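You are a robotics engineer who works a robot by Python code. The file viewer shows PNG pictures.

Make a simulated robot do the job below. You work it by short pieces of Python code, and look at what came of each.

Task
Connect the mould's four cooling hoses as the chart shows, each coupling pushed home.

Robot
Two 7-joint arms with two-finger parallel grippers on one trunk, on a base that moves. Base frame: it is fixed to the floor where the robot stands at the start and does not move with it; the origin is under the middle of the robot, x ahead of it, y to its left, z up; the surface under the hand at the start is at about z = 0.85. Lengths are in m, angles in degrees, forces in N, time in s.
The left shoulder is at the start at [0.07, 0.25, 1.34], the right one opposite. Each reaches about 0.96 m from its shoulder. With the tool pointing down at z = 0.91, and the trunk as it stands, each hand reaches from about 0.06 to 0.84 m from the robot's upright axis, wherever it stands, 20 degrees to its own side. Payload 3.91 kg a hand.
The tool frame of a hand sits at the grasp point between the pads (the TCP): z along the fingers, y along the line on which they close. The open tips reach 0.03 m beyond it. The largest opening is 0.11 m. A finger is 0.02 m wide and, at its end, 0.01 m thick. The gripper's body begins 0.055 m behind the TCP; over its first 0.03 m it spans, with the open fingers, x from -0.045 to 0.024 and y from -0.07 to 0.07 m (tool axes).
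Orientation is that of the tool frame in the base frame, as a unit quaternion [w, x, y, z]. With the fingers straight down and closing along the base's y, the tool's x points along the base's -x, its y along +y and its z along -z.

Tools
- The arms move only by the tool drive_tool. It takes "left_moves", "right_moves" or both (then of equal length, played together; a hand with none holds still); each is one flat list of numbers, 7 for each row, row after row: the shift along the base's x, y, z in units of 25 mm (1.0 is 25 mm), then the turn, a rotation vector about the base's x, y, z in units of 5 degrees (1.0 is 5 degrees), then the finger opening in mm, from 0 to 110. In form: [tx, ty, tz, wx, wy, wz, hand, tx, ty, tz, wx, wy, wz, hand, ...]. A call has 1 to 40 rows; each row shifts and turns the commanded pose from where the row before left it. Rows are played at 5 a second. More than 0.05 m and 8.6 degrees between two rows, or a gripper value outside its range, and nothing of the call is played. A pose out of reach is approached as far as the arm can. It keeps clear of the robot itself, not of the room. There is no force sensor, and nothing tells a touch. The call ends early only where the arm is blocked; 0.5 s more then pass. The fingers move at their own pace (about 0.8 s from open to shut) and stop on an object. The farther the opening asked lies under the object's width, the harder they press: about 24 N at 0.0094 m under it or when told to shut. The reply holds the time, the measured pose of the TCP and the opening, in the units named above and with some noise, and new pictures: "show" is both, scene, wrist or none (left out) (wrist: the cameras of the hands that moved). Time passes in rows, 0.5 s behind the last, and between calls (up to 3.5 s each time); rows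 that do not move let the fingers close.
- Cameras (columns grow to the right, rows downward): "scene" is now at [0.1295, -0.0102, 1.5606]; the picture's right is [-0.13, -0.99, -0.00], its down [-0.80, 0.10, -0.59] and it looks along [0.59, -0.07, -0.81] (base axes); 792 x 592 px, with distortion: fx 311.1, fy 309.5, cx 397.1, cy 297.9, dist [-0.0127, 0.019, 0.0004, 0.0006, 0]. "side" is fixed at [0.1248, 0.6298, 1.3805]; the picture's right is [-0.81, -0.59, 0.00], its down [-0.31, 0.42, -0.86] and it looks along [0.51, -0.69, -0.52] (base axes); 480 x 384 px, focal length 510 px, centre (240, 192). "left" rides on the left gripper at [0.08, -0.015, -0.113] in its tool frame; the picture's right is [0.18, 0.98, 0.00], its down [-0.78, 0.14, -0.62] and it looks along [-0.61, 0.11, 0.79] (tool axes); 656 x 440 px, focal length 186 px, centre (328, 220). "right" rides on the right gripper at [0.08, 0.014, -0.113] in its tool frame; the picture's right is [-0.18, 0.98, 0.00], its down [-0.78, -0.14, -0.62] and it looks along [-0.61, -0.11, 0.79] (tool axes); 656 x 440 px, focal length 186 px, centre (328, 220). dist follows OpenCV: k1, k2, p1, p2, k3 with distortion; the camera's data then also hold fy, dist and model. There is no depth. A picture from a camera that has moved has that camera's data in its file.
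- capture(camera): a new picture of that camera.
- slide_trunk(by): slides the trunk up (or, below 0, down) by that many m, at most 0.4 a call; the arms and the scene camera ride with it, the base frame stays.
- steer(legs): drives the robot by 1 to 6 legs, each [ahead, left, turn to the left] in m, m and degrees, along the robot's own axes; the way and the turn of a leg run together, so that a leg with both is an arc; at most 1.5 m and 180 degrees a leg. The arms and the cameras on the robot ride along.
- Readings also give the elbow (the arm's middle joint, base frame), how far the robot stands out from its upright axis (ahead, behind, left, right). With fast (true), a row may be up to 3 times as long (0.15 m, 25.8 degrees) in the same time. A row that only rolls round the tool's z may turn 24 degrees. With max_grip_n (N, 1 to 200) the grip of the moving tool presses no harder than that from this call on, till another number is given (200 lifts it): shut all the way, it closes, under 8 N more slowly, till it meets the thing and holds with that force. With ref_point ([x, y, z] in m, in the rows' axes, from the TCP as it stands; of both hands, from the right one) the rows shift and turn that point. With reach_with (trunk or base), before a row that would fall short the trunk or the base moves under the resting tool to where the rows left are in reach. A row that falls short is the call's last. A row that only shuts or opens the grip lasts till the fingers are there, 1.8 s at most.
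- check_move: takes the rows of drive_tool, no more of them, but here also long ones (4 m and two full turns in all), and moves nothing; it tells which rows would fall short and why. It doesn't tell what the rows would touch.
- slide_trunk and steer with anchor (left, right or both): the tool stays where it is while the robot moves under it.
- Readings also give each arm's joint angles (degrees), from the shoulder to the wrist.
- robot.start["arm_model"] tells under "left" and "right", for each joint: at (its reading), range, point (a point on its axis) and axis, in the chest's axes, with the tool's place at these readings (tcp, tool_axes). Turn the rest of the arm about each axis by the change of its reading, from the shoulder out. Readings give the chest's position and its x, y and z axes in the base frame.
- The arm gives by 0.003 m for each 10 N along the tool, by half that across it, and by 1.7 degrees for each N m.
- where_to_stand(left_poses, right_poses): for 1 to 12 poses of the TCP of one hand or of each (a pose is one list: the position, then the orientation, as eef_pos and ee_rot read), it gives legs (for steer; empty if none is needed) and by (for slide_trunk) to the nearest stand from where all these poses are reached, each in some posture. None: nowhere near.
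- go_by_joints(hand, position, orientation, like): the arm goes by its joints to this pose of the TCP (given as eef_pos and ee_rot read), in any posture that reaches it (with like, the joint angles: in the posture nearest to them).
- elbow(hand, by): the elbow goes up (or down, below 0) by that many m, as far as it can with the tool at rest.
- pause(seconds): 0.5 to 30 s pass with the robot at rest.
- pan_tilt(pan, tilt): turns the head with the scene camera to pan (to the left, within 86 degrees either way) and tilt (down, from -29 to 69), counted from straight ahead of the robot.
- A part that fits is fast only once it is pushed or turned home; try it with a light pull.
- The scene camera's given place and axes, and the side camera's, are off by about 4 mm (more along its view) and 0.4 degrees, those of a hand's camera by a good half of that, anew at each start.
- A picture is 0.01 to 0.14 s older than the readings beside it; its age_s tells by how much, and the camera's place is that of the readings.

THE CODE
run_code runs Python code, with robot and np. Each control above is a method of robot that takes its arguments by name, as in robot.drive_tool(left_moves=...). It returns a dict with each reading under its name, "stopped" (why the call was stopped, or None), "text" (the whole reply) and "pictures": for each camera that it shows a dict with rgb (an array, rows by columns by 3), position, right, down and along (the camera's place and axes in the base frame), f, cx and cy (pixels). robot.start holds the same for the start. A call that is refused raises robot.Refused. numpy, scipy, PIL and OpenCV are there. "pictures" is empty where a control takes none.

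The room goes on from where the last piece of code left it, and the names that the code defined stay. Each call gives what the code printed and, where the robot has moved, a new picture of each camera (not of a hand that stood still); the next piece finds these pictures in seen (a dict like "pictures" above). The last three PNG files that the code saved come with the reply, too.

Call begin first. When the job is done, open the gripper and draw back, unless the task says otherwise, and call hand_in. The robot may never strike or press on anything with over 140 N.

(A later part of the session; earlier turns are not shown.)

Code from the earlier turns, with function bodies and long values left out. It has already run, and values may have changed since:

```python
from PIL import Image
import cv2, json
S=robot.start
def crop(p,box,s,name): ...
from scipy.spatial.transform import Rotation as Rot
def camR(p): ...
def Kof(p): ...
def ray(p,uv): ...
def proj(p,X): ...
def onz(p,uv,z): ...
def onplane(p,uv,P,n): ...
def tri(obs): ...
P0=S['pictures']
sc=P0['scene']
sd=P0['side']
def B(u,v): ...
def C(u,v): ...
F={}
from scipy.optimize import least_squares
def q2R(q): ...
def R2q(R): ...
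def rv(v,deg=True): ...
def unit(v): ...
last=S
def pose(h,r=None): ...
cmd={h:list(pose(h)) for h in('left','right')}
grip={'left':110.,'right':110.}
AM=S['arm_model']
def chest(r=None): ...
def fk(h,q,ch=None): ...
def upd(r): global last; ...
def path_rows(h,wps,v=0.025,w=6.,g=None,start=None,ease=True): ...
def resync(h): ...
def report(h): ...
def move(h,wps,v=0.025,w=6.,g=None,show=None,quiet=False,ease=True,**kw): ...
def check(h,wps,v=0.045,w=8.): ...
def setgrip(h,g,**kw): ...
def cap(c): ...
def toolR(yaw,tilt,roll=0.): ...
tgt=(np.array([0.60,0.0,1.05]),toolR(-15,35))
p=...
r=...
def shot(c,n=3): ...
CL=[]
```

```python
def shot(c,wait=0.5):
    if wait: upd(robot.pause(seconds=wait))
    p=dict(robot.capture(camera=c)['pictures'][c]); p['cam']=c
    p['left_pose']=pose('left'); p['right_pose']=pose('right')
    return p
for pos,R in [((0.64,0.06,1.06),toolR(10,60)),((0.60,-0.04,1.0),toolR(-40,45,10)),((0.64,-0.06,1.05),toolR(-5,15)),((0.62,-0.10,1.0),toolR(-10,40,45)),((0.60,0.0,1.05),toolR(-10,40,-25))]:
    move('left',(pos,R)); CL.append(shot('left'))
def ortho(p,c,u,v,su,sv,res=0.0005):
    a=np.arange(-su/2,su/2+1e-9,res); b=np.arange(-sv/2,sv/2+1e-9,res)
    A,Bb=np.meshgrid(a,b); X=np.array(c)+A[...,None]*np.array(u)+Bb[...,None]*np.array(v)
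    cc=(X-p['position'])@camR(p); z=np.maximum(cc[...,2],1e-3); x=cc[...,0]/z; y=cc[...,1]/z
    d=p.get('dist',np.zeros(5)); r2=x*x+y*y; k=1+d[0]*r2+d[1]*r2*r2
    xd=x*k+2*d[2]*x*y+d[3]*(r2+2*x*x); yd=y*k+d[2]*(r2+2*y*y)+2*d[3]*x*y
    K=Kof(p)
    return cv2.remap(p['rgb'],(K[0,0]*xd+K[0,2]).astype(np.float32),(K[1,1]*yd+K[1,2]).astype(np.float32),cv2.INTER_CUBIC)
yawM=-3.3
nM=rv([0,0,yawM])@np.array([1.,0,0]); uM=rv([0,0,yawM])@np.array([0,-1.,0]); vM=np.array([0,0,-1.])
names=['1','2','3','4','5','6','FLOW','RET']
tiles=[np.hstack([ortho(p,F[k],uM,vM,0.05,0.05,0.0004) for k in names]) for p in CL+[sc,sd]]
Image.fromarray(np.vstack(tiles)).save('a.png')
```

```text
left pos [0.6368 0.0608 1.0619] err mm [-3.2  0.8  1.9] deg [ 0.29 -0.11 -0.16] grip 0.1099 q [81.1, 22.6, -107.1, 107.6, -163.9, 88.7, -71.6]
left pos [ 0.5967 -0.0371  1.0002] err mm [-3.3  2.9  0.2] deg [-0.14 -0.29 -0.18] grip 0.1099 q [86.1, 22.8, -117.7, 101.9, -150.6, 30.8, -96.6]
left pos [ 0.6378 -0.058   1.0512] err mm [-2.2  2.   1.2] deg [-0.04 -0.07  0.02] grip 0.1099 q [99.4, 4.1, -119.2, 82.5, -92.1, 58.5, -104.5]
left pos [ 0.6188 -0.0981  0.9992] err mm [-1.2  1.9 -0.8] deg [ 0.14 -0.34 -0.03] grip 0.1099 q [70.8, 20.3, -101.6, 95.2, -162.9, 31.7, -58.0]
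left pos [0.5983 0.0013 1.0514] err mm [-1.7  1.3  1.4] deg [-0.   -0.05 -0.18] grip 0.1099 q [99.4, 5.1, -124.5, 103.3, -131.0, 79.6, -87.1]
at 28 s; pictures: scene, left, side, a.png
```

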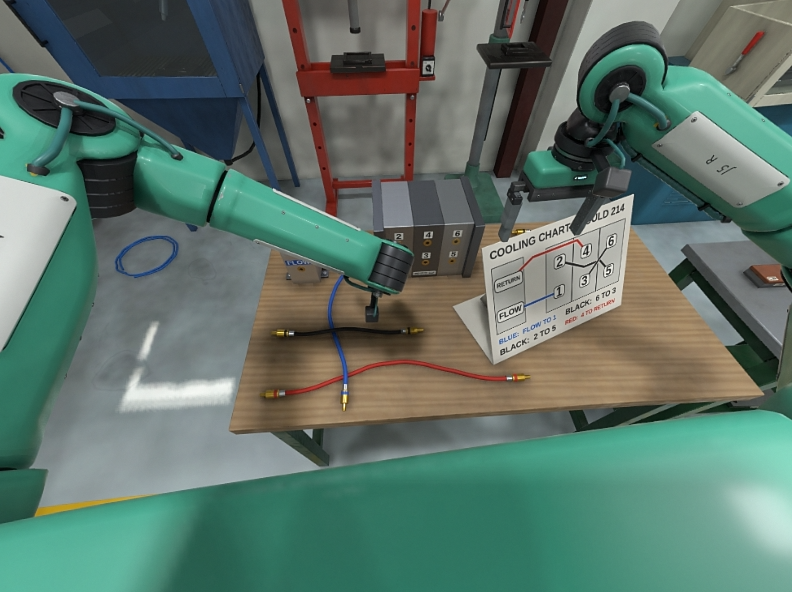

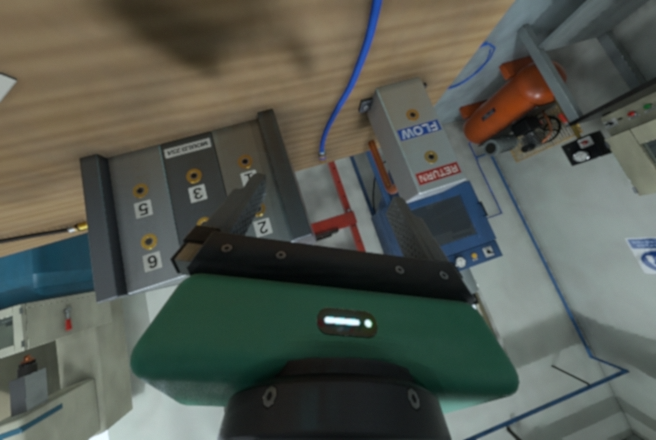

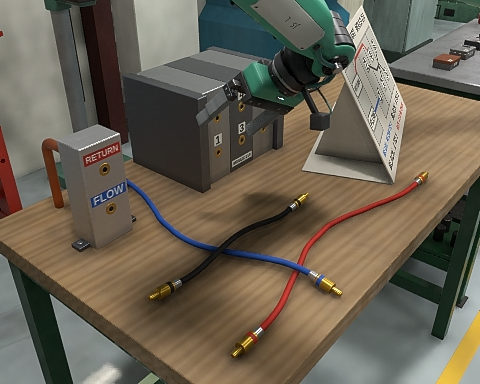

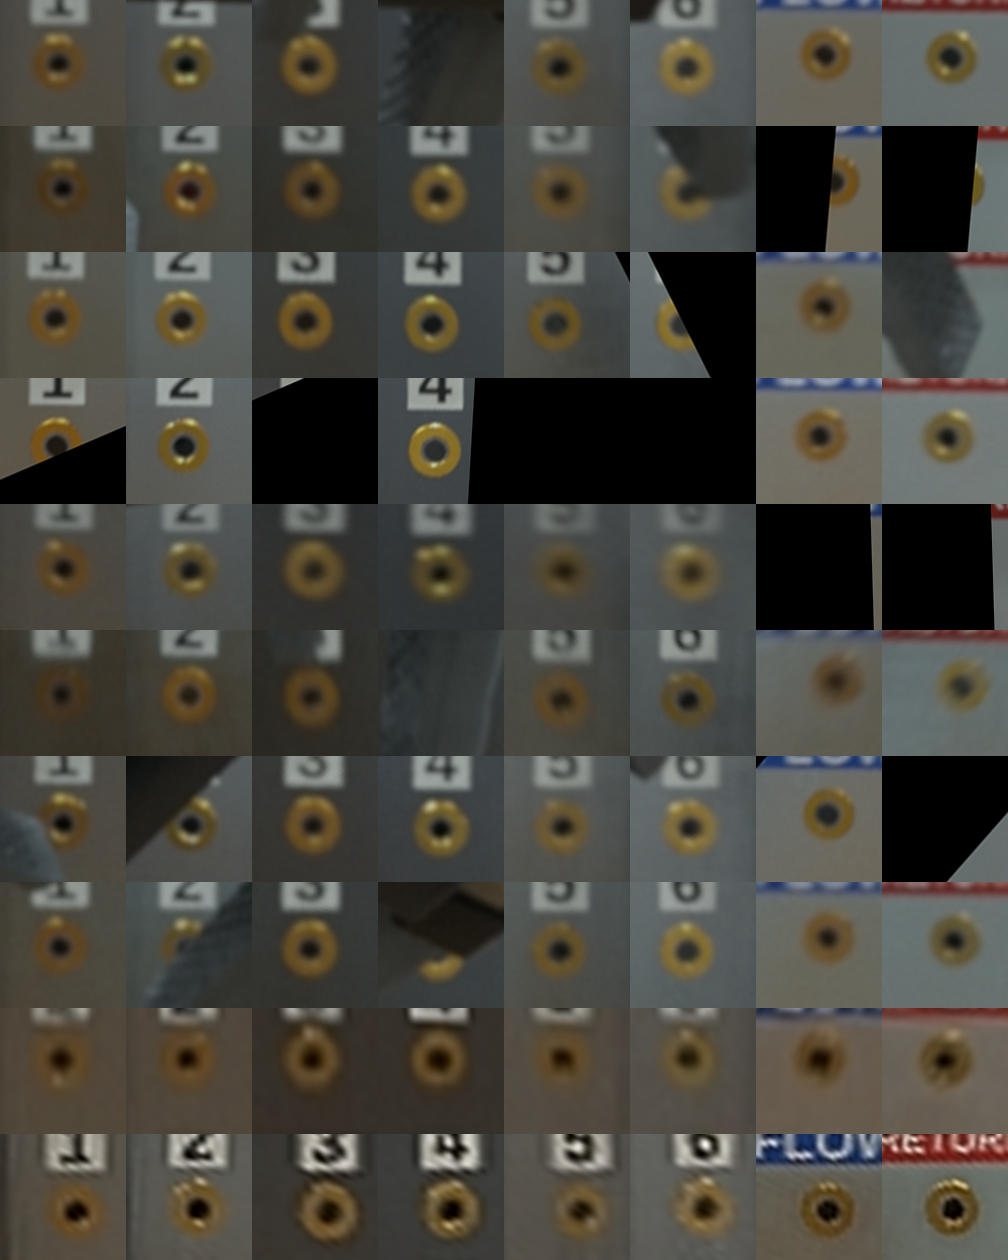

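```python
from scipy.ndimage import gaussian_filter
def findport(p,c,size=0.04,res=0.00025,n=None):
    t=ortho(p,c,uM,vM,size,size,res).astype(float)
    if (t.sum(2)==0).mean()>0.15: return None
    y=(t[...,0]+t[...,1])/2-t[...,2]
    N=y.shape[0]; a=(np.arange(N)-(N-1)/2)*res*1000; A,Bb=np.meshgrid(a,a)
    def model(x):
        r=np.hypot(A-x[0],Bb-x[1]); s=abs(x[4])+.1
        return 1/(1+np.exp(np.clip((r-x[2])/s,-30,30)))*1/(1+np.exp(np.clip((x[3]-r)/s,-30,30)))
    rr=np.hypot(*np.meshgrid(np.arange(-56,57)*res*1000,np.arange(-56,57)*res*1000))
    T=((rr<10.3)&(rr>4.8)).astype(np.float32)
    m=cv2.matchTemplate(y.astype(np.float32),T,cv2.TM_CCOEFF_NORMED); j,i=np.unravel_index(m.argmax(),m.shape)
    x0=[a[i+56],a[j+56],10.3,4.8,0.5]; mask=np.hypot(A-x0[0],Bb-x0[1])<13.5
    def res_(x):
        M=model(x)[mask]; D=np.c_[M,M*A[mask]/10,M*Bb[mask]/10,np.ones_like(M)]
        co=np.linalg.lstsq(D,y[mask],rcond=None)[0]; return D@co-y[mask]
    s=least_squares(res_,x0); x=s.x; q=1-(s.fun**2).sum()/((y[mask]-y[mask].mean())**2).sum()
    X=np.array(c)+x[0]/1000*uM+x[1]/1000*vM
    return proj(p,X),q,x
skipL={(0,'4'),(1,'6'),(1,'FLOW'),(1,'RET'),(2,'6'),(2,'RET'),(3,'1'),(5,'4'),(6,'1'),(6,'2'),(7,'2'),(7,'4')}
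OBS=[]
for i,p in enumerate(CL):
    for k in names:
        if (i,k) in skipL: continue
        o=findport(p,F[k])
        if o and o[1]>0.8: OBS.append((p,k,o[0])); print(i,k,round(o[1],2),o[2].round(2),end=' | ')
    print()
def corr(p,x):
    q=dict(p); R=camR(p); q['position']=p['position']+R@x[:3]; R=R@Rot.from_rotvec(x[3:6]).as_matrix()
    q['right'],q['down'],q['along']=R.T; return q
def bundle(OBS,cams):
    def res_(x):
        P=x[6*len(cams):].reshape(-1,3); out=[]
        for p,k,uv in OBS:
            j=cams.index(p['cam']); out+=list(proj(corr(p,x[6*j:6*j+6]),P[names.index(k)])-uv)
        for j in range(len(cams)): out+=list(x[6*j:6*j+3]/0.002*0.2)+list(x[6*j+3:6*j+6]/0.004*0.2)
        return np.array(out)
    s=least_squares(res_,np.r_[np.zeros(6*len(cams)),np.ravel([F[k] for k in names])],x_scale=0.001,loss='soft_l1',f_scale=0.4)
    print('rms px',np.sqrt((s.fun[:2*len(OBS)]**2).mean()))
    return {c:s.x[6*j:6*j+6] for j,c in enumerate(cams)},dict(zip(names,s.x[6*len(cams):].reshape(-1,3))),s
CX,PORT,s=bundle(OBS,['left']); print(CX); 
for k in names: print(k,PORT[k])
print(s.fun[:2*len(OBS)].round(1))
```

```text
0 1 0.88 [-1.73 -0.2  10.15  5.45  1.31] | 0 2 0.89 [-1.24  0.1  10.08  5.21  1.21] | 0 3 0.96 [-2.33  0.92 10.46  5.19  1.43] | 0 5 0.95 [-3.4   1.71  7.56  7.56  1.96] | 0 6 0.98 [-2.72  1.85 10.16  4.8   1.23] | 0 FLOW 0.96 [ 2.91 -3.41  9.61  5.64  1.12] | 0 RET 0.96 [ 2.98 -2.39  9.67  5.27  0.99] | 
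1 1 0.9 [-0.16 -0.36  8.38  8.37  1.91] | 1 2 0.91 [ 0.59  0.34 10.09  5.22  1.01] | 1 3 0.96 [-1.36  0.49 10.51  4.95  1.25] | 1 4 0.96 [-0.93  1.83 10.42  4.81  1.16] | 1 5 0.96 [-2.87  0.98  7.16  7.16  2.19] | 
2 1 0.97 [-3.26  1.09  9.59  6.24  1.25] | 2 2 0.95 [-2.95  1.58  9.95  5.32  0.84] | 2 3 0.97 [-3.92  2.45 10.4   5.39  0.92] | 2 4 0.96 [-3.74  3.58 10.35  5.49  0.8 ] | 2 5 0.97 [-4.96  3.58  9.93  5.71  0.94] | 2 FLOW 0.96 [ 2.42 -3.56  7.32  7.32  1.83] | 
3 2 0.97 [-2.08  1.89 10.2   5.63  0.61] | 3 FLOW 0.95 [ 0.89 -2.14  9.22  6.21  1.36] | 3 RET 0.91 [ 1.68 -1.71  9.81  4.72  1.22] | 
4 1 0.93 [0.34 0.4  7.49 7.49 1.86] | 4 2 0.95 [ 0.39  1.   10.01  4.81  1.37] | 4 3 0.96 [-0.42  1.39 10.92  4.04  1.31] | 4 4 0.85 [-0.51  2.24 10.59  3.72  1.63] | 4 5 0.94 [-1.58  1.67 10.52  1.18  1.65] | 4 6 0.92 [-0.75  2.23 10.68  2.62  2.12] | 
5 1 0.9 [-0.55  0.45  8.67  7.61  2.08] | 5 2 0.97 [ 0.22  0.75 10.35  5.44  0.98] | 5 3 0.92 [-1.46  1.78 10.71  4.81  1.18] | 5 5 0.91 [-2.5   2.85  9.72  4.95  1.63] | 5 6 0.94 [-2.24  2.72 10.04  5.39  1.02] | 5 FLOW 0.88 [ 7.51 -4.69  9.97  2.87  1.91] | 5 RET 0.92 [ 7.24 -2.74  9.58  4.34  1.36] | 
6 3 0.96 [-0.91  2.37 10.63  5.09  1.14] | 6 4 0.96 [-0.09  3.57 10.45  4.84  1.15] | 6 5 0.96 [-2.15  3.18  7.22  7.22  2.08] | 6 6 0.97 [-1.36  3.35 10.05  4.77  1.26] | 6 FLOW 0.97 [ 3.94 -1.9   9.6   6.04  0.95] | 
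7 1 0.93 [-1.36  0.76  8.14  8.14  1.85] | 7 3 0.96 [-2.05  1.44 10.62  5.07  1.12] | 7 5 0.98 [-3.25  2.36  9.68  5.55  1.34] | 7 6 0.99 [-2.61  2.44 10.05  5.02  1.12] | 7 FLOW 0.98 [ 3.94 -2.87  7.19  7.19  1.9 ] | 7 RET 0.98 [ 4.19 -1.93  9.26  4.71  1.57] | 
rms px 0.37708608009221534
{'left': array([ 0.0004, -0.0009, -0.0029,  0.0023, -0.0038, -0.0072])}
1 [ 0.7112 -0.0894  0.9157]
2 [ 0.7107 -0.0895  0.9907]
3 [ 0.7065 -0.1644  0.9156]
4 [ 0.7064 -0.1643  0.9908]
5 [ 0.7015 -0.239   0.9158]
6 [ 0.7013 -0.2387  0.9908]
FLOW [0.728  0.1791 0.9152]
RET [0.7265 0.1781 0.9907]
[-0.5 -0.6 -0.7 -1.1 -0.3 -0.5 -0.2 -0.5 -0.1 -0.6 -0.9 -0.7 -1.2 -0.6  0.1  0.  -0.  -0.1 -0.  -0.1 -0.3 -0.1  0.  -0.3 -0.1 -0.2 -0.3 -0.5 -0.  -0.  -0.
  0.  -0.1  0.2  0.3 -0.7  0.5  1.1 -0.1 -0.   0.  -0.   0.4  0.2  0.1 -0.   0.3  0.2  0.1 -0.1  0.3  0.   0.3  0.2  0.2  0.2  0.   0.1  0.1  0.2  0.1  0.1
 -0.1 -0.1  0.8  0.1  1.   0.1  0.1  0.3  0.1  0.3  0.   0.2  0.1  0.4 -0.2  0.2  0.   0.4 -0.1  0.2 -0.1  0.3 -0.1  0.2  0.4  0.1  0.3  0.2]
at 28 s; pictures: none, as the robot has not moved
```

```python
yawM=-3.7
nM=rv([0,0,yawM])@np.array([1.,0,0]); uM=rv([0,0,yawM])@np.array([0,-1.,0])
Rc=camR(sc); z=Rc[:,0]; y=Rc[:,2]; R=np.array([np.cross(y,z),y,z]).T
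pos=sc['position']+0.43*y+0.05*z+np.array([0.03,0,0.02])
print(pos)
move('left',(np.array([0.55,0.0,1.15]),None))
check('left',(pos,R))
move('left',(pos,R),g=20)
p=shot('scene',1.0); P,Rr=pose('left')
t=ortho(p,P+Rr@np.array([0,0,-0.1]),Rr[:,2],Rr[:,0],0.32,0.24,0.00025).copy()
for a in np.arange(-260,61,20):
    c=int((a+260)*4); cv2.line(t,(c,0),(c,t.shape[0]),(255,255,0) if a else (255,0,0),1); cv2.putText(t,str(a),(c+2,12),0,0.4,(255,255,255))
for a in np.arange(-120,121,20):
    c=int((a+120)*4); cv2.line(t,(0,c),(t.shape[1],c),(255,255,0) if a else (255,0,0),1); cv2.putText(t,str(a),(2,c-2),0,0.4,(255,255,255))
Image.fromarray(t).save('a.png')
print(onz(sc,(622,305),0.85),onz(sc,(494,364),0.85),onz(sc,(453,306),0.85),onz(sc,(635,194),1.114),onz(sc,(483,247),1.114))
```

```text
[ 0.4053 -0.0915  1.2336]
left pos [0.5488 0.0012 1.1506] err mm [-1.2  1.2  0.6] deg [ 0.01  0.05 -0.16] grip 0.1099 q [109.2, 7.7, -117.1, 114.6, -121.6, 86.5, -87.2]
14 rows: every row is in reach
left pos [ 0.4025 -0.0897  1.2341] err mm [-2.8  1.8  0.5] deg [-0.23 -0.01  0.04] grip 0.0196 q [87.8, 34.5, -105.1, 124.1, -127.3, -14.2, -100.6]
[ 0.543  -0.6935  0.85  ] [ 0.4158 -0.2854  0.85  ] [ 0.5984 -0.2257  0.85  ] [ 0.6865 -0.645   1.114 ] [ 0.5595 -0.2396  1.114 ]
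at 36 s; pictures: scene, left, side, a.png
```

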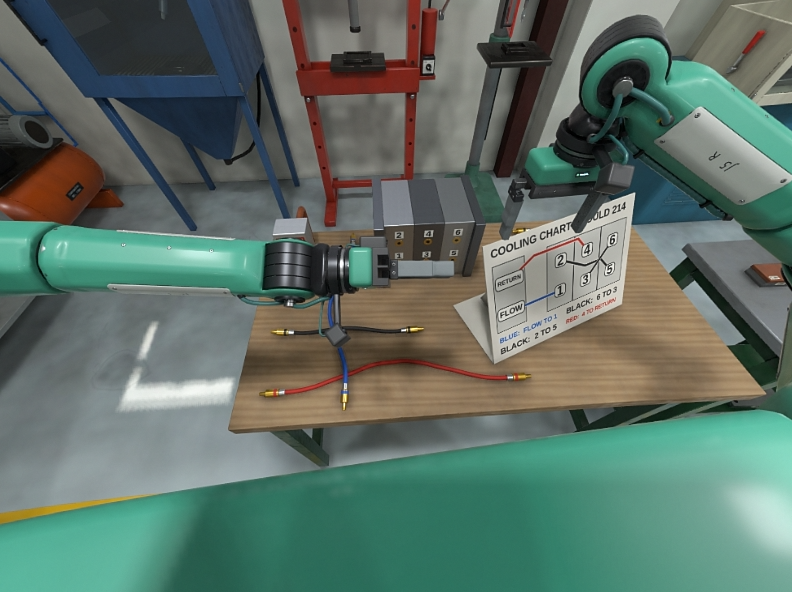

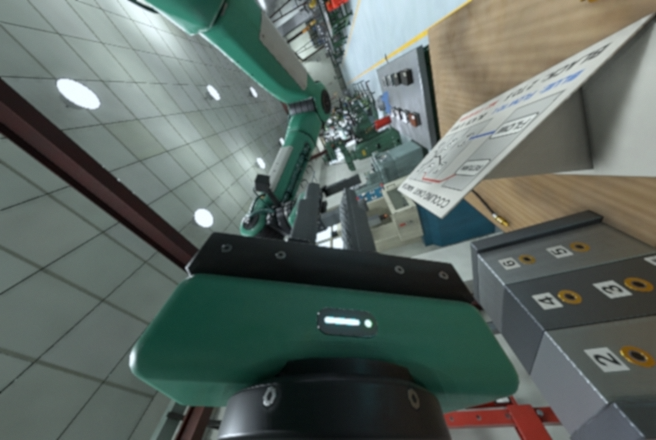

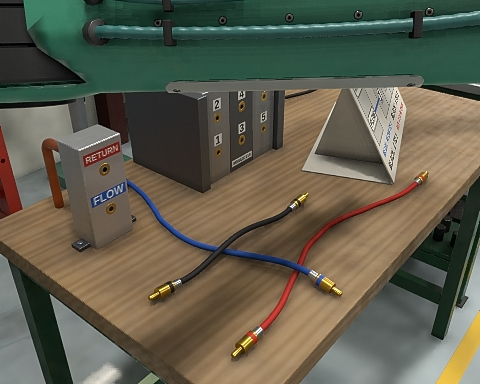

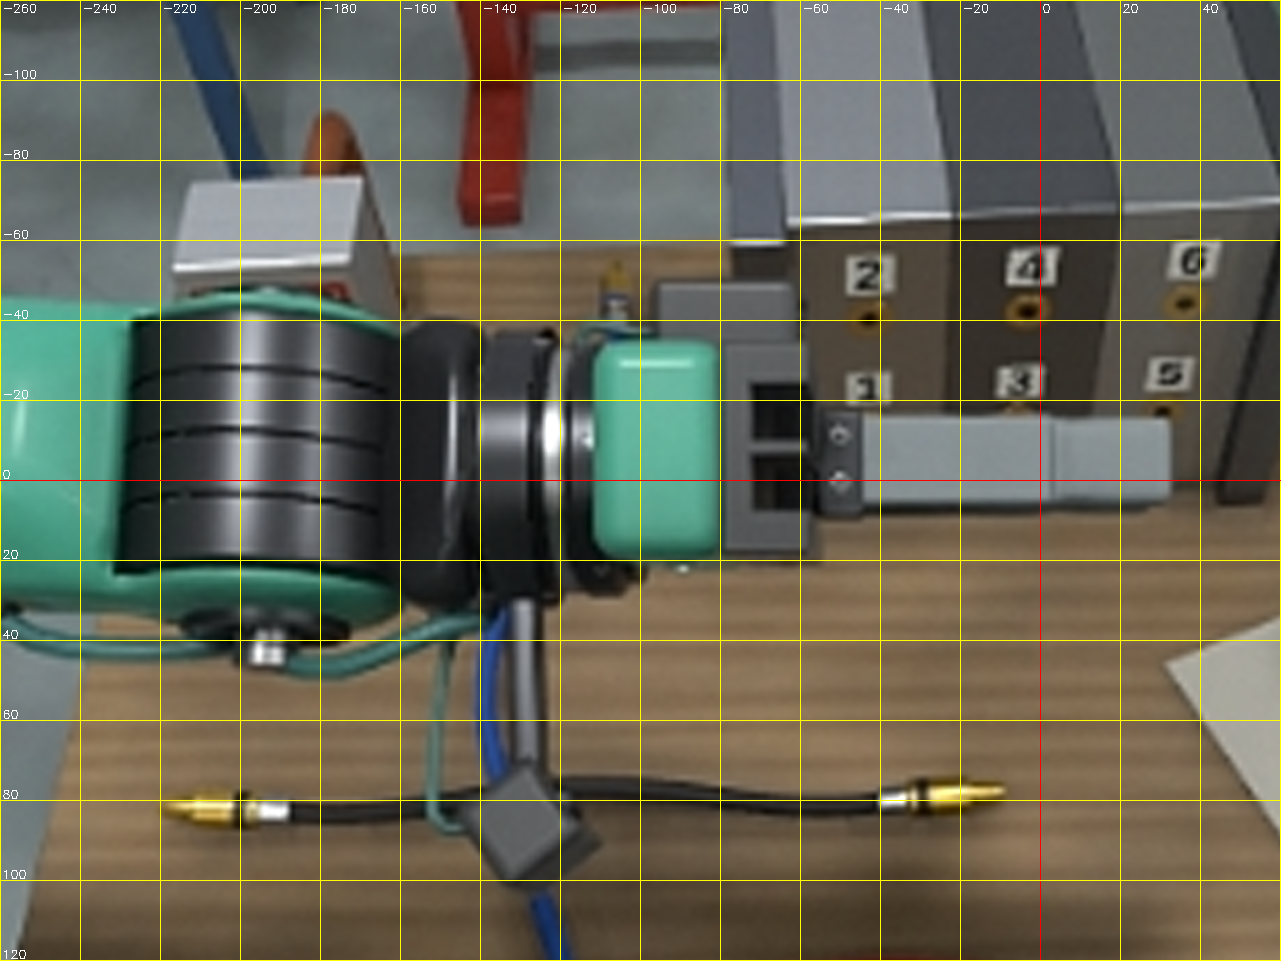

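```python
_shot=shot
def shot(c,wait=0.8):
    p=_shot(c,wait); p['raw']=dict(p)
    return corr(p,CX[c]) if c in CX else p
T=[]
move('left',(np.array([0.50,-0.05,1.08]),toolR(-60,20)),g=110)
for pos,R in [((0.52,-0.12,0.96),toolR(-60,0)),((0.56,-0.05,0.93),toolR(0,-10)),((0.58,0.10,0.97),toolR(0,-10))]:
    check('left',(np.array(pos),R))
    move('left',(np.array(pos),R)); T.append(shot('left'))
Image.fromarray(np.vstack([c['rgb'] for c in T])).save('a.png')
```

```text
left pos [ 0.4843 -0.0559  1.1057] err mm [-15.7  -5.9  25.7] deg [-11.44   5.35   0.2 ] grip 0.1097 q [130.4, -2.9, -146.7, 114.3, -159.2, -4.1, -57.0]
4 rows: left hand would fall short: row 1, 2, 3, 4 (row 1: joint 3, 5 at its end (1 is at the shoulder); short by 0.03 m and 5.0 degrees; another posture of the arm reaches the last pose; with reach_with the robot looks for a place from which the rows are in reach)
left pos [ 0.4823 -0.0591  1.1011] err mm [-37.7  60.9 141.1] deg [-28.67  -4.71   2.01] grip 0.1097 q [129.9, -3.3, -146.5, 114.1, -159.1, -3.6, -57.1]
8 rows: left hand would fall short: row 1, 2, 3, 4, 5, 6 (row 1: joint 3, 5 at its end (1 is at the shoulder); short by 0.01 m and 6.0 degrees; another posture of the arm reaches the last pose; with reach_with the robot looks for a place from which the rows are in reach)
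left pos [ 0.4827 -0.0582  1.0996] err mm [-77.3  -8.2 169.6] deg [-27.93 -28.24 -52.29] grip 0.1097 q [130.1, -3.5, -146.8, 114.5, -157.7, -2.7, -55.9]
4 rows: left hand would fall short: row 1, 2, 3, 4 (row 1: joint 3, 5 at its end (1 is at the shoulder); short by 0.038 m and 0.0 degrees; another posture of the arm reaches the last pose; with reach_with the robot looks for a place from which the rows are in reach)
left pos [ 0.4831 -0.0571  1.1013] err mm [ -96.9 -157.1  131.3] deg [-27.93 -28.24 -52.29] grip 0.1097 q [130.3, -3.4, -146.8, 114.5, -157.7, -2.9, -55.9]
at 43 s; pictures: scene, left, side, a.png
```

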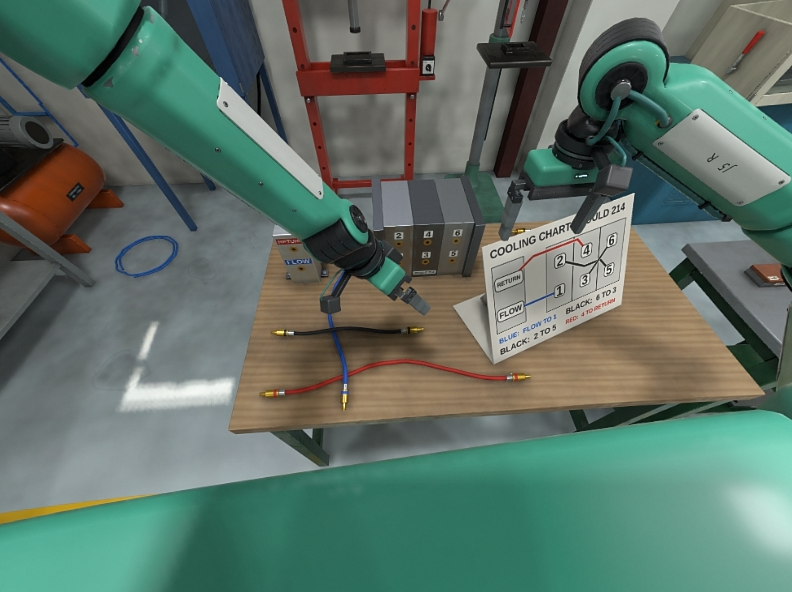

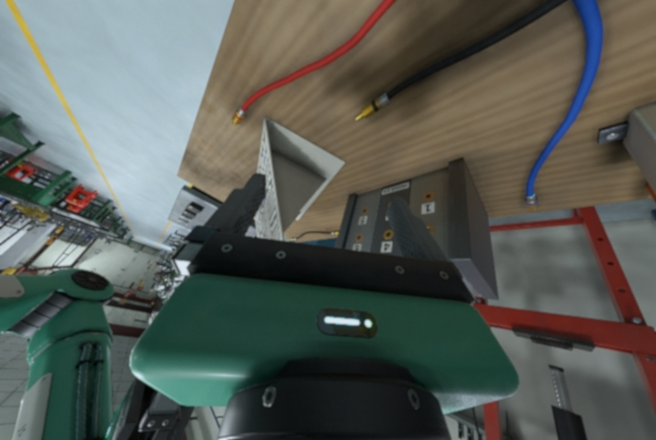

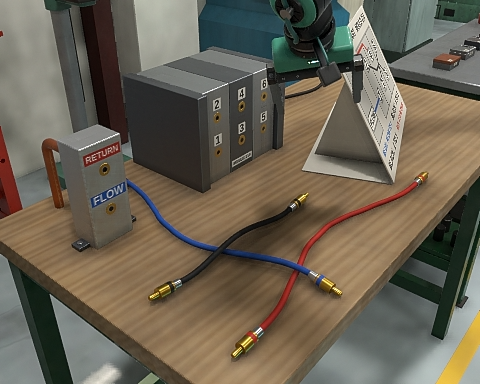

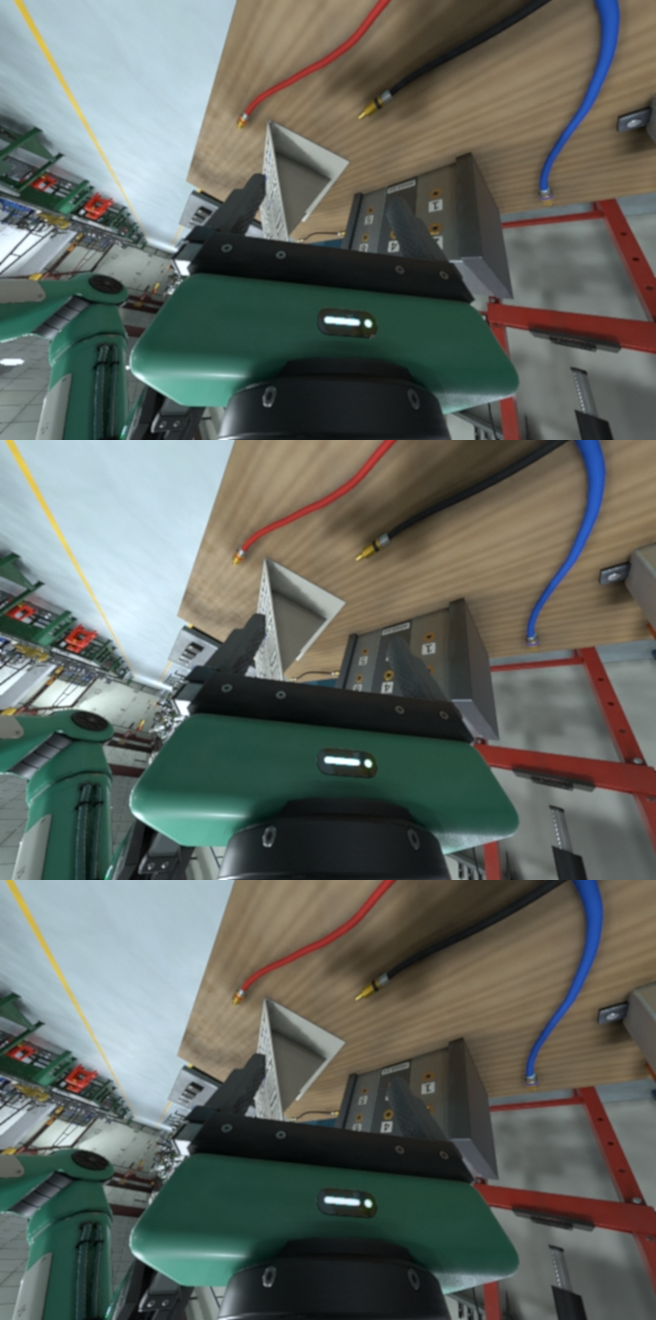

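```python
print(last['text'][:300])
class Short(Exception): pass
def move(h,wps,v=0.025,w=6.,g=None,show=None,quiet=False,ease=True,tol=0.012,chk=True,**kw):
    if isinstance(wps,tuple): wps=[wps]
    rows,end=path_rows(h,wps,v,w,g,ease=ease)
    for i in range(0,len(rows),40):
        a={h+'_moves':[float(x) for r in rows[i:i+40] for x in r]}
        if chk:
            t=robot.check_move(**a)['text']
            if 'every row is in reach' not in t:
                if i: resync(h)
                raise Short(t)
        if show and i+40>=len(rows): a['show']=show
        r=upd(robot.drive_tool(**a,**kw))
        if g is not None: grip[h]=g
        if r.get('stopped'):
            print(r['text']); resync(h); raise Short('stopped')
    cmd[h]=list(end)
    if not quiet: report(h)
    p,R=pose(h)
    if np.linalg.norm(p-end[0])>tol or np.degrees(Rot.from_matrix(R@end[1].T).magnitude())>4:
        print(r['text']); resync(h); raise Short('off target')
    return r
def ik(h,p,R,q0,wq=0.002,ch=None,qref=None):
    lo,hi=np.array(AM[h]['range']).T; q0=np.clip(np.array(q0,float),lo+.6,hi-.6); qr=q0 if qref is None else np.array(qref,float)
    ch=ch or chest()
    def f(q):
        P,Q,_=fk(h,q,ch); return np.r_[(P-p)*100,Rot.from_matrix(Q@R.T).as_rotvec()*20,(q-qr)*wq]
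    s=least_squares(f,q0,bounds=(lo+.5,hi-.5)); return s.x,float(np.linalg.norm(s.fun[:6]))
# environment as convex hulls
from scipy.spatial import ConvexHull
ZT=0.848
def boxM(o,d0,d1,l0,l1,z0,z1): return np.array([[*(o+d*nM-l*uM)[:2],z] for d in(d0,d1) for l in(l0,l1) for z in(z0,z1)])
ENV={'mould':boxM(PORT['3'],0,0.22,-0.137,0.137,ZT,1.048),'plateL':boxM(PORT['3'],-0.009,0.23,0.112,0.138,ZT,1.053),'plateR':boxM(PORT['3'],-0.009,0.23,-0.138,-0.112,ZT,1.053),
 'manifold':boxM(PORT['FLOW'],0,0.062,-0.039,0.039,ZT,1.04),'pipes':boxM(PORT['FLOW'],0.06,0.14,-0.01,0.01,ZT,1.005),
 'board':np.array([[0.408,-0.282,ZT],[0.537,-0.694,ZT],[0.555,-0.237,1.116],[0.683,-0.647,1.116],[0.415,-0.280,ZT],[0.544,-0.692,ZT],[0.561,-0.235,1.114],[0.689,-0.645,1.114]]),
 'support':np.array([[0.425,-0.312,ZT],[0.545,-0.67,ZT],[0.59,-0.255,ZT],[0.705,-0.61,ZT],[0.535,-0.275,1.05],[0.65,-0.63,1.05]]),
 'table':np.array([[x,y,z] for x,y in[(0.336,0.33),(0.262,-0.865),(0.865,-0.915),(0.962,0.29)] for z in(0.80,ZT)])}
HULL={k:ConvexHull(v).equations for k,v in ENV.items()}
def gridbox(x0,x1,y0,y1,z0,z1,s=0.008):
    f=lambda a,b:np.linspace(a,b,max(2,int(np.ceil((b-a)/s))+1))
    G=np.array(np.meshgrid(f(x0,x1),f(y0,y1),f(z0,z1))).reshape(3,-1).T
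    on=(np.isclose(G,[x0,y0,z0])|np.isclose(G,[x1,y1,z1])).any(1); return G[on]
def handparts(h,g=0.03):
    sy=-1 if h=='left' else 1
    cyl=np.array([[0.036*np.cos(a),0.036*np.sin(a),z] for a in np.arange(0,6.28,0.26) for z in np.arange(-0.16,-0.105,0.01)])
    Rc=np.array([[-0.18*sy,0.98,0],[-0.78,-0.14*sy,-0.62],[-0.61,-0.11*sy,0.79]]).T
    cam=gridbox(-0.014,0.014,-0.014,0.014,-0.03,0.002)@Rc.T+[0.08,0.0145*sy,-0.113]
    return {'fing':np.vstack([gridbox(-0.01,0.01,s_*g/2,s_*g/2+s_*0.008,0,0.03,0.005) if s_>0 else gridbox(-0.01,0.01,-g/2-0.008,-g/2,0,0.03,0.005) for s_ in(1,-1)]+[gridbox(-0.012,0.012,g/2,g/2+0.014,-0.055,0),gridbox(-0.012,0.012,-g/2-0.014,-g/2,-0.055,0)]),
     'body':gridbox(-0.024,0.024,-0.066,0.066,-0.11,-0.055),'bump':gridbox(-0.045,-0.024,-0.03,0.03,-0.096,-0.057),'flange':cyl,'cam':np.vstack([cam,gridbox(0.03,0.08,min(0,.017*sy)-.004,max(0,.017*sy)+.004,-0.133,-0.123)])}
def sdist(X,k): return (X@HULL[k][:,:3].T+HULL[k][:,3]).max(1)
def clearance(h,p,R,q=None,g=0.03,extra=None,top=4,ch=None):
    out=[]; parts={k:(v@R.T+p,0.) for k,v in handparts(h,g).items()}
    parts['wrist']=((p-0.19*R[:,2])[None],0.052)
    if q is not None:
        _,_,pts=fk(h,q,ch); parts['fore']=(np.linspace(pts[3],pts[5],25),0.048); parts['upper']=(np.linspace(pts[1],pts[3],15),0.065)
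    for n,(X,r) in parts.items():
        for k in HULL: out.append((round(float(sdist(X,k).min()-r)*1000,1),n,k))
        for k,(Y,rr) in (extra or {}).items():
            out.append((round(float(np.linalg.norm(X[:,None]-Y[None],axis=2).min()-r-rr)*1000,1),n,k))
    return sorted(out)[:top]
def gbj(h,p,R,like):
    r=upd(robot.go_by_joints(hand=h,position=[float(x) for x in p],orientation=R2q(R),like=[float(x) for x in like])); cmd[h]=[np.array(p,float),R]; report(h); return r
resync('left')
P,R=np.array([0.46,0.06,1.12]),toolR(-20,15)
q,e=ik('left',P,R,[85,30,-85,105,-100,70,-110]); print(q,e)
move('left',(np.array([0.46,0.02,1.14]),toolR(-65,55,0)),chk=False,tol=0.2) if False else None
gbj('left',P,R,q)
```

```text
clock: 42.8
left_eef_pos: [0.4831, -0.0571, 1.1013]
left_ee_rot: [0.159, 0.45, 0.857, -0.192]
left_gripper_width: 0.1097
left_joint angles: [130.3, -3.4, -146.8, 114.5, -157.7, -2.9, -55.9]
left_elbow: [0.3843, 0.2138, 1.5846]
right_eef_pos: [0.4774, -0.2855, 1.2455]
right_ee_rot: [-0.001, -0.001, 1
[  88.0941   32.4991  -94.1224  126.0739 -108.8429   82.6908 -104.8999] 0.0003822674965183785
left pos [0.4605 0.0603 1.1211] err mm [0.5 0.3 1.1] deg [ 0.03 -0.18  0.14] grip 0.1097 q [88.0, 32.6, -93.6, 126.8, -109.0, 83.3, -104.3]
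at 46 s; pictures: scene, left, side
```

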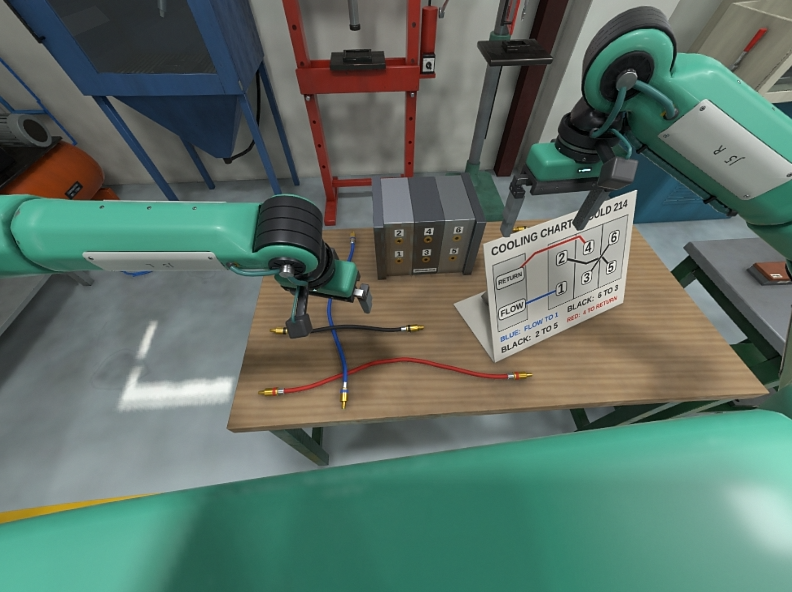

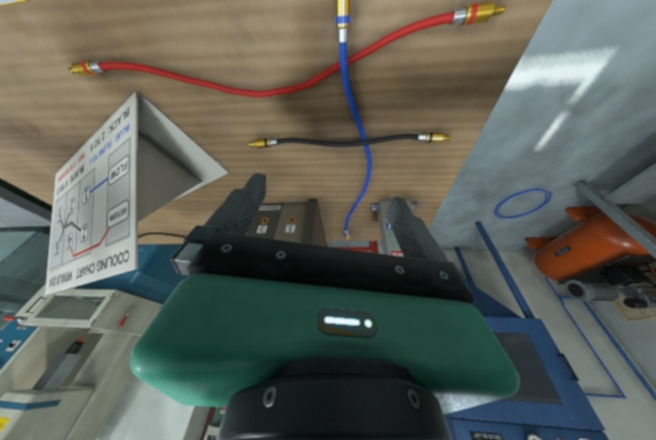

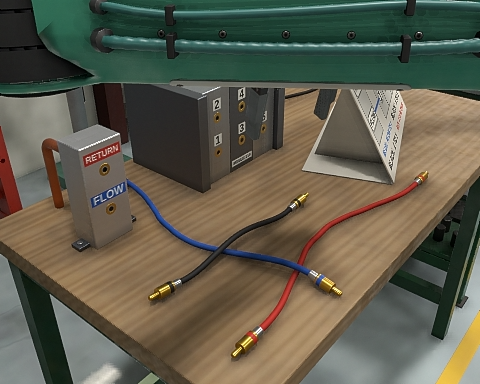

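```python
T=[shot('left')]
for pos,R in [((0.55,-0.09,0.94),toolR(-20,0)),((0.57,0.02,0.93),toolR(0,5)),((0.58,0.20,0.94),toolR(0,5))]:
    print(clearance('left',np.array(pos),R,g=0.11))
    move('left',(np.array(pos),R)); T.append(shot('left'))
ex,ey,ez=np.eye(3)
# plane sweep for the table height
def sweep(ps,c,su,sv,zs):
    out=[]
    for z in zs:
        ims=[ortho(p,[c[0],c[1],z],-ey,-ex,su,sv,0.001).astype(float).mean(2) for p in ps]
        ims=[gaussian_filter(i,1)-gaussian_filter(i,5) for i in ims]
        out.append(np.mean([np.corrcoef(ims[i].ravel(),ims[j].ravel())[0,1] for i in range(len(ps)) for j in range(i)]))
    return np.array(out)
zs=np.arange(0.840,0.856,0.001)
print(zs); print(sweep([T[1],T[2],T[0]],(0.48,-0.04),0.1,0.04,zs).round(2))
Image.fromarray(np.vstack([ortho(p,[0.53,0.06,0.857],-ey,-ex,0.48,0.12,0.0004) for p in T])).save('a.png')
```

```text
[(62.0, 'fing', 'table'), (75.7, 'body', 'board'), (80.9, 'fing', 'board'), (90.2, 'wrist', 'board')]
left pos [ 0.551  -0.0899  0.9389] err mm [ 1.   0.1 -1.1] deg [ 0.11 -0.02 -0.04] grip 0.1097 q [72.8, 4.0, -99.3, 78.7, -105.4, 76.8, -122.0]
[(51.2, 'fing', 'table'), (97.4, 'bump', 'plateL'), (103.7, 'wrist', 'plateL'), (106.4, 'bump', 'mould')]
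left pos [0.5694 0.021  0.9283] err mm [-0.6  1.  -1.7] deg [-0.   -0.04  0.11] grip 0.1097 q [72.4, 18.7, -99.9, 89.4, -112.2, 73.4, -104.0]
[(61.2, 'fing', 'table'), (107.4, 'bump', 'manifold'), (113.6, 'wrist', 'manifold'), (122.9, 'flange', 'manifold')]
left pos [0.5807 0.2011 0.9379] err mm [ 0.7  1.1 -2.1] deg [ 0.11 -0.04  0.12] grip 0.1097 q [74.0, 40.7, -100.3, 97.7, -110.3, 69.1, -117.7]
[0.84  0.841 0.842 0.843 0.844 0.845 0.846 0.847 0.848 0.849 0.85  0.851 0.852 0.853 0.854 0.855 0.856]
[0.21 0.23 0.26 0.29 0.31 0.33 0.34 0.35 0.35 0.35 0.35 0.34 0.32 0.3  0.28 0.26 0.23]
at 57 s; pictures: scene, left, side, a.png
```

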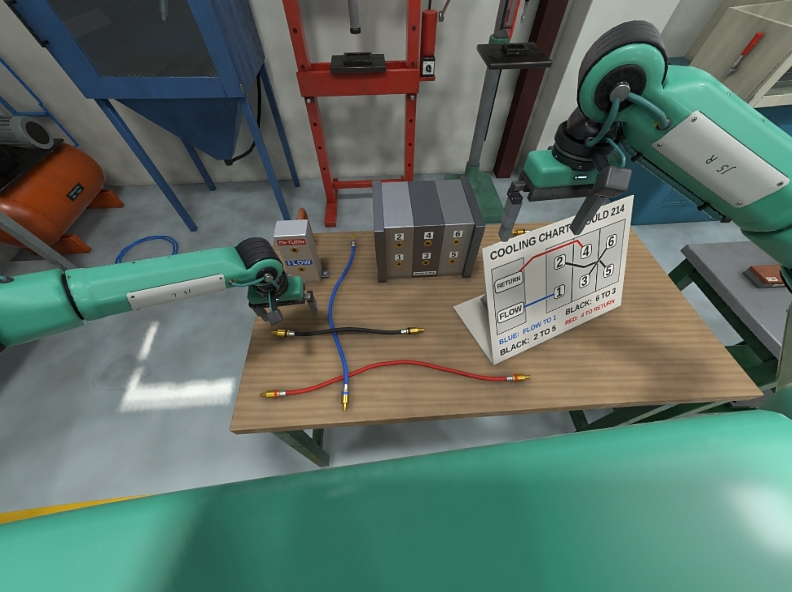

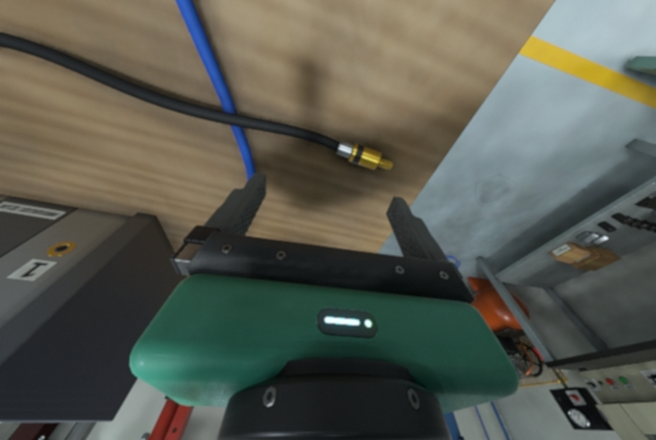

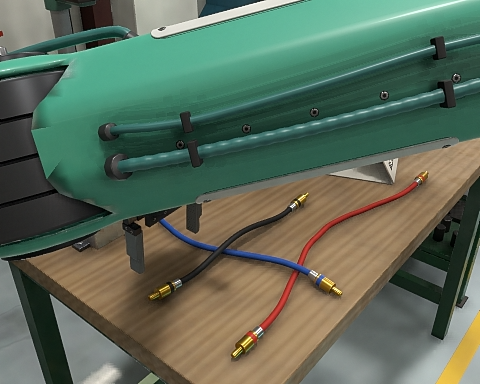

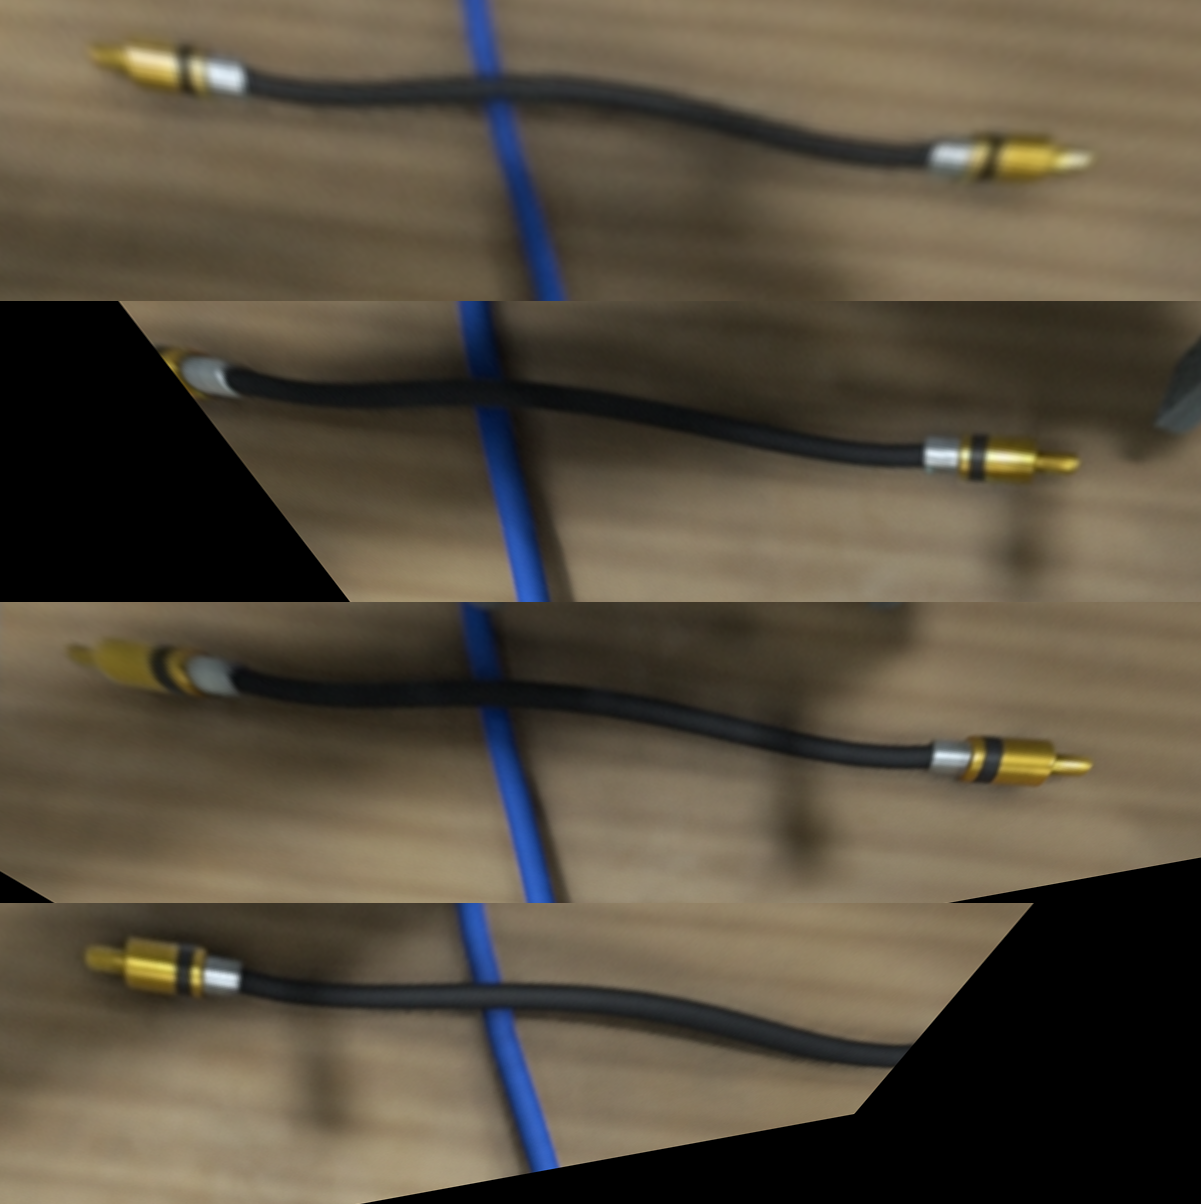

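```python
from scipy.ndimage import map_coordinates
ZT=0.849
DIM=dict(L1=0.0175,r1=0.004,Lb=0.030,rb=0.009,ra0=0.020,ra1=0.026,Lf=0.014,rf=0.0065,ch=0.0015)
def dirv(yaw,pit): y,p_=np.radians([yaw,pit]); return np.array([np.cos(y)*np.cos(p_),np.sin(y)*np.cos(p_),np.sin(p_)])
def angs(d): return np.degrees([np.arctan2(d[1],d[0]),np.arcsin(d[2])])
def plugpts(Sh,d,Cc,D=DIM):
    """Sh: centre of the shoulder (front face of the body). returns points, tangents, inside reference points (brass side), tags"""
    w=Cc-Sh; e1=w-(w@d)*d; Dp=np.linalg.norm(e1); e1/=Dp; e2=np.cross(d,e1); sc_=w@d
    P=[];Q=[];I=[];tag=[]
    def line(s0,s1,r,n,t):
        ph=np.arccos(min(.99,r/Dp))
        for sg in(1,-1):
            o=r*(np.cos(ph)*e1+sg*np.sin(ph)*e2)
            for s in np.linspace(s0,s1,n): P.append(Sh+s*d+o);Q.append(d);I.append(-o/r);tag.append(t)
    def arc(s,r,near,ins,n,t):
        for a in np.radians(np.linspace(-55,55,n))+(0 if near else np.pi):
            o=np.cos(a)*e1+np.sin(a)*e2
            P.append(Sh+s*d+r*o);Q.append(np.cross(d,o));I.append(ins*d if near else -o);tag.append(t)
    line(0.002,D['L1']-0.004,D['r1'],6,'nip'); line(-D['ra0']+0.002,-0.002,D['rb'],8,'body')
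    arc(D['L1']-D['ch']*0.5,D['r1']-D['ch']*0.5,sc_<D['L1'],-1,5,'tip')
    arc(0,D['rb'],sc_<0,-1,8,'sh')
    arc(-D['ra0'],D['rb']+.0002,True,1,6,'ring0'); arc(-D['ra1'],D['rb']+.0002,True,-1,6,'ring1')
    return np.array(P),np.array(Q),np.array(I),np.array(tag)
def hidden(P,Cc,Sh,d,boxes,D=DIM):
    v=Cc-P; v/=np.linalg.norm(v,axis=1)[:,None]; t=np.r_[np.arange(0.001,0.05,0.0007),np.arange(0.05,0.2,0.002)]
    X=P[:,None]+t[None,:,None]*v[:,None]; s=(X-Sh)@d; r=np.linalg.norm(X-Sh-s[...,None]*d,axis=2)
    h=((s<-0.0003)&(s>-D['Lb'])&(r<D['rb']-0.0004))|((s>0)&(s<D['L1']-0.002)&(r<D['r1']-0.0004))|((s<-D['Lb'])&(s>-D['Lb']-0.03)&(r<D['rf']))
    for (p,R,lo,hi) in boxes:
        L=(X-p)@R; h|=((L>lo)&(L<hi)).all(2)
    return h.any(1)
def handboxes(p,m=0.001):
    out=[]
    for h in('left','right'):
        if h+'_pose' not in p: continue
        P,R=p[h+'_pose']; g=p.get(h+'_g',0.11)
        for s in(1,-1):
            for (z0,z1,t) in((0,0.03,0.008),(-0.055,0,0.013)):
                a,b=sorted([s*(g/2-m),s*(g/2+t+m)]); out.append((P,R,np.array([-0.01-m,a,z0]),np.array([0.01+m,b,z1+m])))
        out.append((P,R,np.array([-0.025,-0.066,-0.11]),np.array([0.025,0.066,-0.054])))
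    return out
def featimg(p):
    if 'feat' not in p: a=p['rgb'].astype(np.float32); p['feat']=gaussian_filter(a[...,1]-a[...,2],0.5)
    return p['feat']
def edges(p,Sh,d,rng,D=DIM,occ=True):
    P,Q,I,tag=plugpts(Sh,d,p['position'],D); uv=proj(p,P); tg=proj(p,P+1e-4*Q)-uv; n=np.c_[-tg[:,1],tg[:,0]]; n/=np.linalg.norm(n,axis=1)[:,None]+1e-12
    ins=proj(p,P+1e-3*I)-uv; n*=-np.sign((ins*n).sum(1))[:,None]
    ok=~hidden(P,p['position'],Sh,d,handboxes(p) if occ else [],D)
    H,W=p['rgb'].shape[:2]; ok&=(uv[:,0]>3)&(uv[:,0]<W-4)&(uv[:,1]>3)&(uv[:,1]<H-4)
    t=np.arange(-rng-.7,rng+.71,0.1); XY=uv[:,None]+t[None,:,None]*n[:,None]
    f=map_coordinates(featimg(p),[XY[...,1],XY[...,0]],order=3,mode='nearest'); g=f[:,:-14]-f[:,14:]; tt=t[7:-7]
    j=(g*np.exp(-0.5*(tt/(rng*1.2))**2)).argmax(1); gm=g[np.arange(len(j)),j]
    j2=np.array([max(0,a-5)+g[i,max(0,a-5):a+6].argmax() for i,a in enumerate(j)])
    ok&=(gm>5)&(j2>0)&(j2<len(tt)-1)
    return uv+tt[j2][:,None]*n,n,ok*np.minimum(1,gm/25),tag
def fitplug(ps,Sh,d,D=DIM,rngs=(4,3,2,1.5,1.5),prior=None,free=(),verbose=True):
    x=np.r_[np.array(Sh)*1000,0,0,[D[k]*1000 for k in free]]; d0=unit(d); a=unit(np.cross(d0,[0.01,0.02,1])); b=np.cross(a,d0); x0=x.copy()
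    def un(x): return x[:3]/1000,unit(d0+np.radians(x[3])*a+np.radians(x[4])*b),{**D,**{k:x[5+i]/1000 for i,k in enumerate(free)}}
    for rg in rngs:
        S_,d_,D_=un(x); E=[edges(p,S_,d_,rg,D_) for p in ps]
        def f(x):
            S_,d_,D_=un(x); o=[((proj(p,plugpts(S_,d_,p['position'],D_)[0])-e[0])*e[1]).sum(1)*e[2] for p,e in zip(ps,E)]
            o.append((x-x0)*0.02)
            if prior: o.append(prior(S_,d_))
            return np.concatenate(o)
        s=least_squares(f,x,loss='soft_l1',f_scale=0.3); x=s.x
    S_,d_,D_=un(x); n=sum((e[2]>0).sum() for e in E); cov=np.linalg.inv(s.jac.T@s.jac)
    if verbose: print('Sh',S_,'yaw,pitch',angs(d_).round(1),'n',[int((e[2]>0).sum()) for e in E],'rms',round(float(np.sqrt((s.fun**2).sum()/max(n,1))),2),'sd',(np.sqrt(np.diag(cov))*0.4).round(2),{k:round(D_[k]*1000,2) for k in free})
    return S_,d_
def overlay(p,Sh,d,half=0.045,size=420,D=DIM,pts=()):
    c=proj(p,Sh-0.012*d); k=((Sh-p['position'])@camR(p))[2]; hw=max(14,half*p['f']/k); s=size/(2*hw)
    M=np.array([[s,0,size/2-s*c[0]],[0,s,size/2-s*c[1]]]); im=cv2.warpAffine(p['rgb'],M,(size,size),flags=cv2.INTER_CUBIC).copy()
    to=lambda X:(np.atleast_2d(proj(p,X))@M[:,:2].T+M[:,2])
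    P,Q,I,tag=plugpts(Sh,d,p['position'],D); hid=hidden(P,p['position'],Sh,d,handboxes(p),D)
    for u,h in zip(to(P),hid):
        if not h: cv2.circle(im,(int(round(u[0])),int(round(u[1]))),1,(0,255,255),-1)
    for X in pts:
        u=to(X)[0]; cv2.drawMarker(im,(int(round(u[0])),int(round(u[1]))),(255,0,255),cv2.MARKER_CROSS,9,1)
    return im
def sheet(ims,name='a.png',n=3):
    ims=list(ims)
    while len(ims)>n and len(ims)%n: ims.append(np.zeros_like(ims[0]))
    Image.fromarray(np.vstack([np.hstack(ims[i:i+n]) for i in range(0,len(ims),n)])).save(name)
def shot(c,wait=0.8):
    p=_shot(c,wait); p['left_g']=last['left_gripper_width']; p['right_g']=last['right_gripper_width']; p['raw']=dict(p)
    return corr(p,CX[c]) if c in CX else p
ShA,dA=fitplug(T[:3],[0.525,-0.112,0.861],dirv(-94,3))
ShA,dA=fitplug(T[:3],ShA,dA,free=('L1','r1','rb','ra0','ra1'))
ShA2,dA2=fitplug([T[0],T[2],T[3]],[0.566,0.248,0.86],dirv(82,0))
sheet([overlay(p,ShA,dA) for p in T[:3]]+[overlay(p,ShA2,dA2) for p in [T[0],T[2],T[3]]])
```

```text
Sh [ 0.5255 -0.1128  0.8602] yaw,pitch [-92.6  -1.5] n [34, 45, 35] rms 0.53 sd [0.17 0.28 0.42 0.71 1.06] {}
Sh [ 0.5234 -0.112   0.864 ] yaw,pitch [-95.4   6.4] n [45, 53, 49] rms 0.45 sd [0.14 0.25 0.38 0.59 1.12 0.31 0.12 0.16 0.26 0.27] {'L1': np.float64(16.67), 'r1': np.float64(2.81), 'rb': np.float64(7.59), 'ra0': np.float64(17.93), 'ra1': np.float64(24.31)}
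Sh [0.5656 0.2469 0.8578] yaw,pitch [82.5  0.1] n [47, 35, 50] rms 0.4 sd [0.2  0.22 0.38 0.59 0.72] {}
at 57 s; pictures: a.png
```

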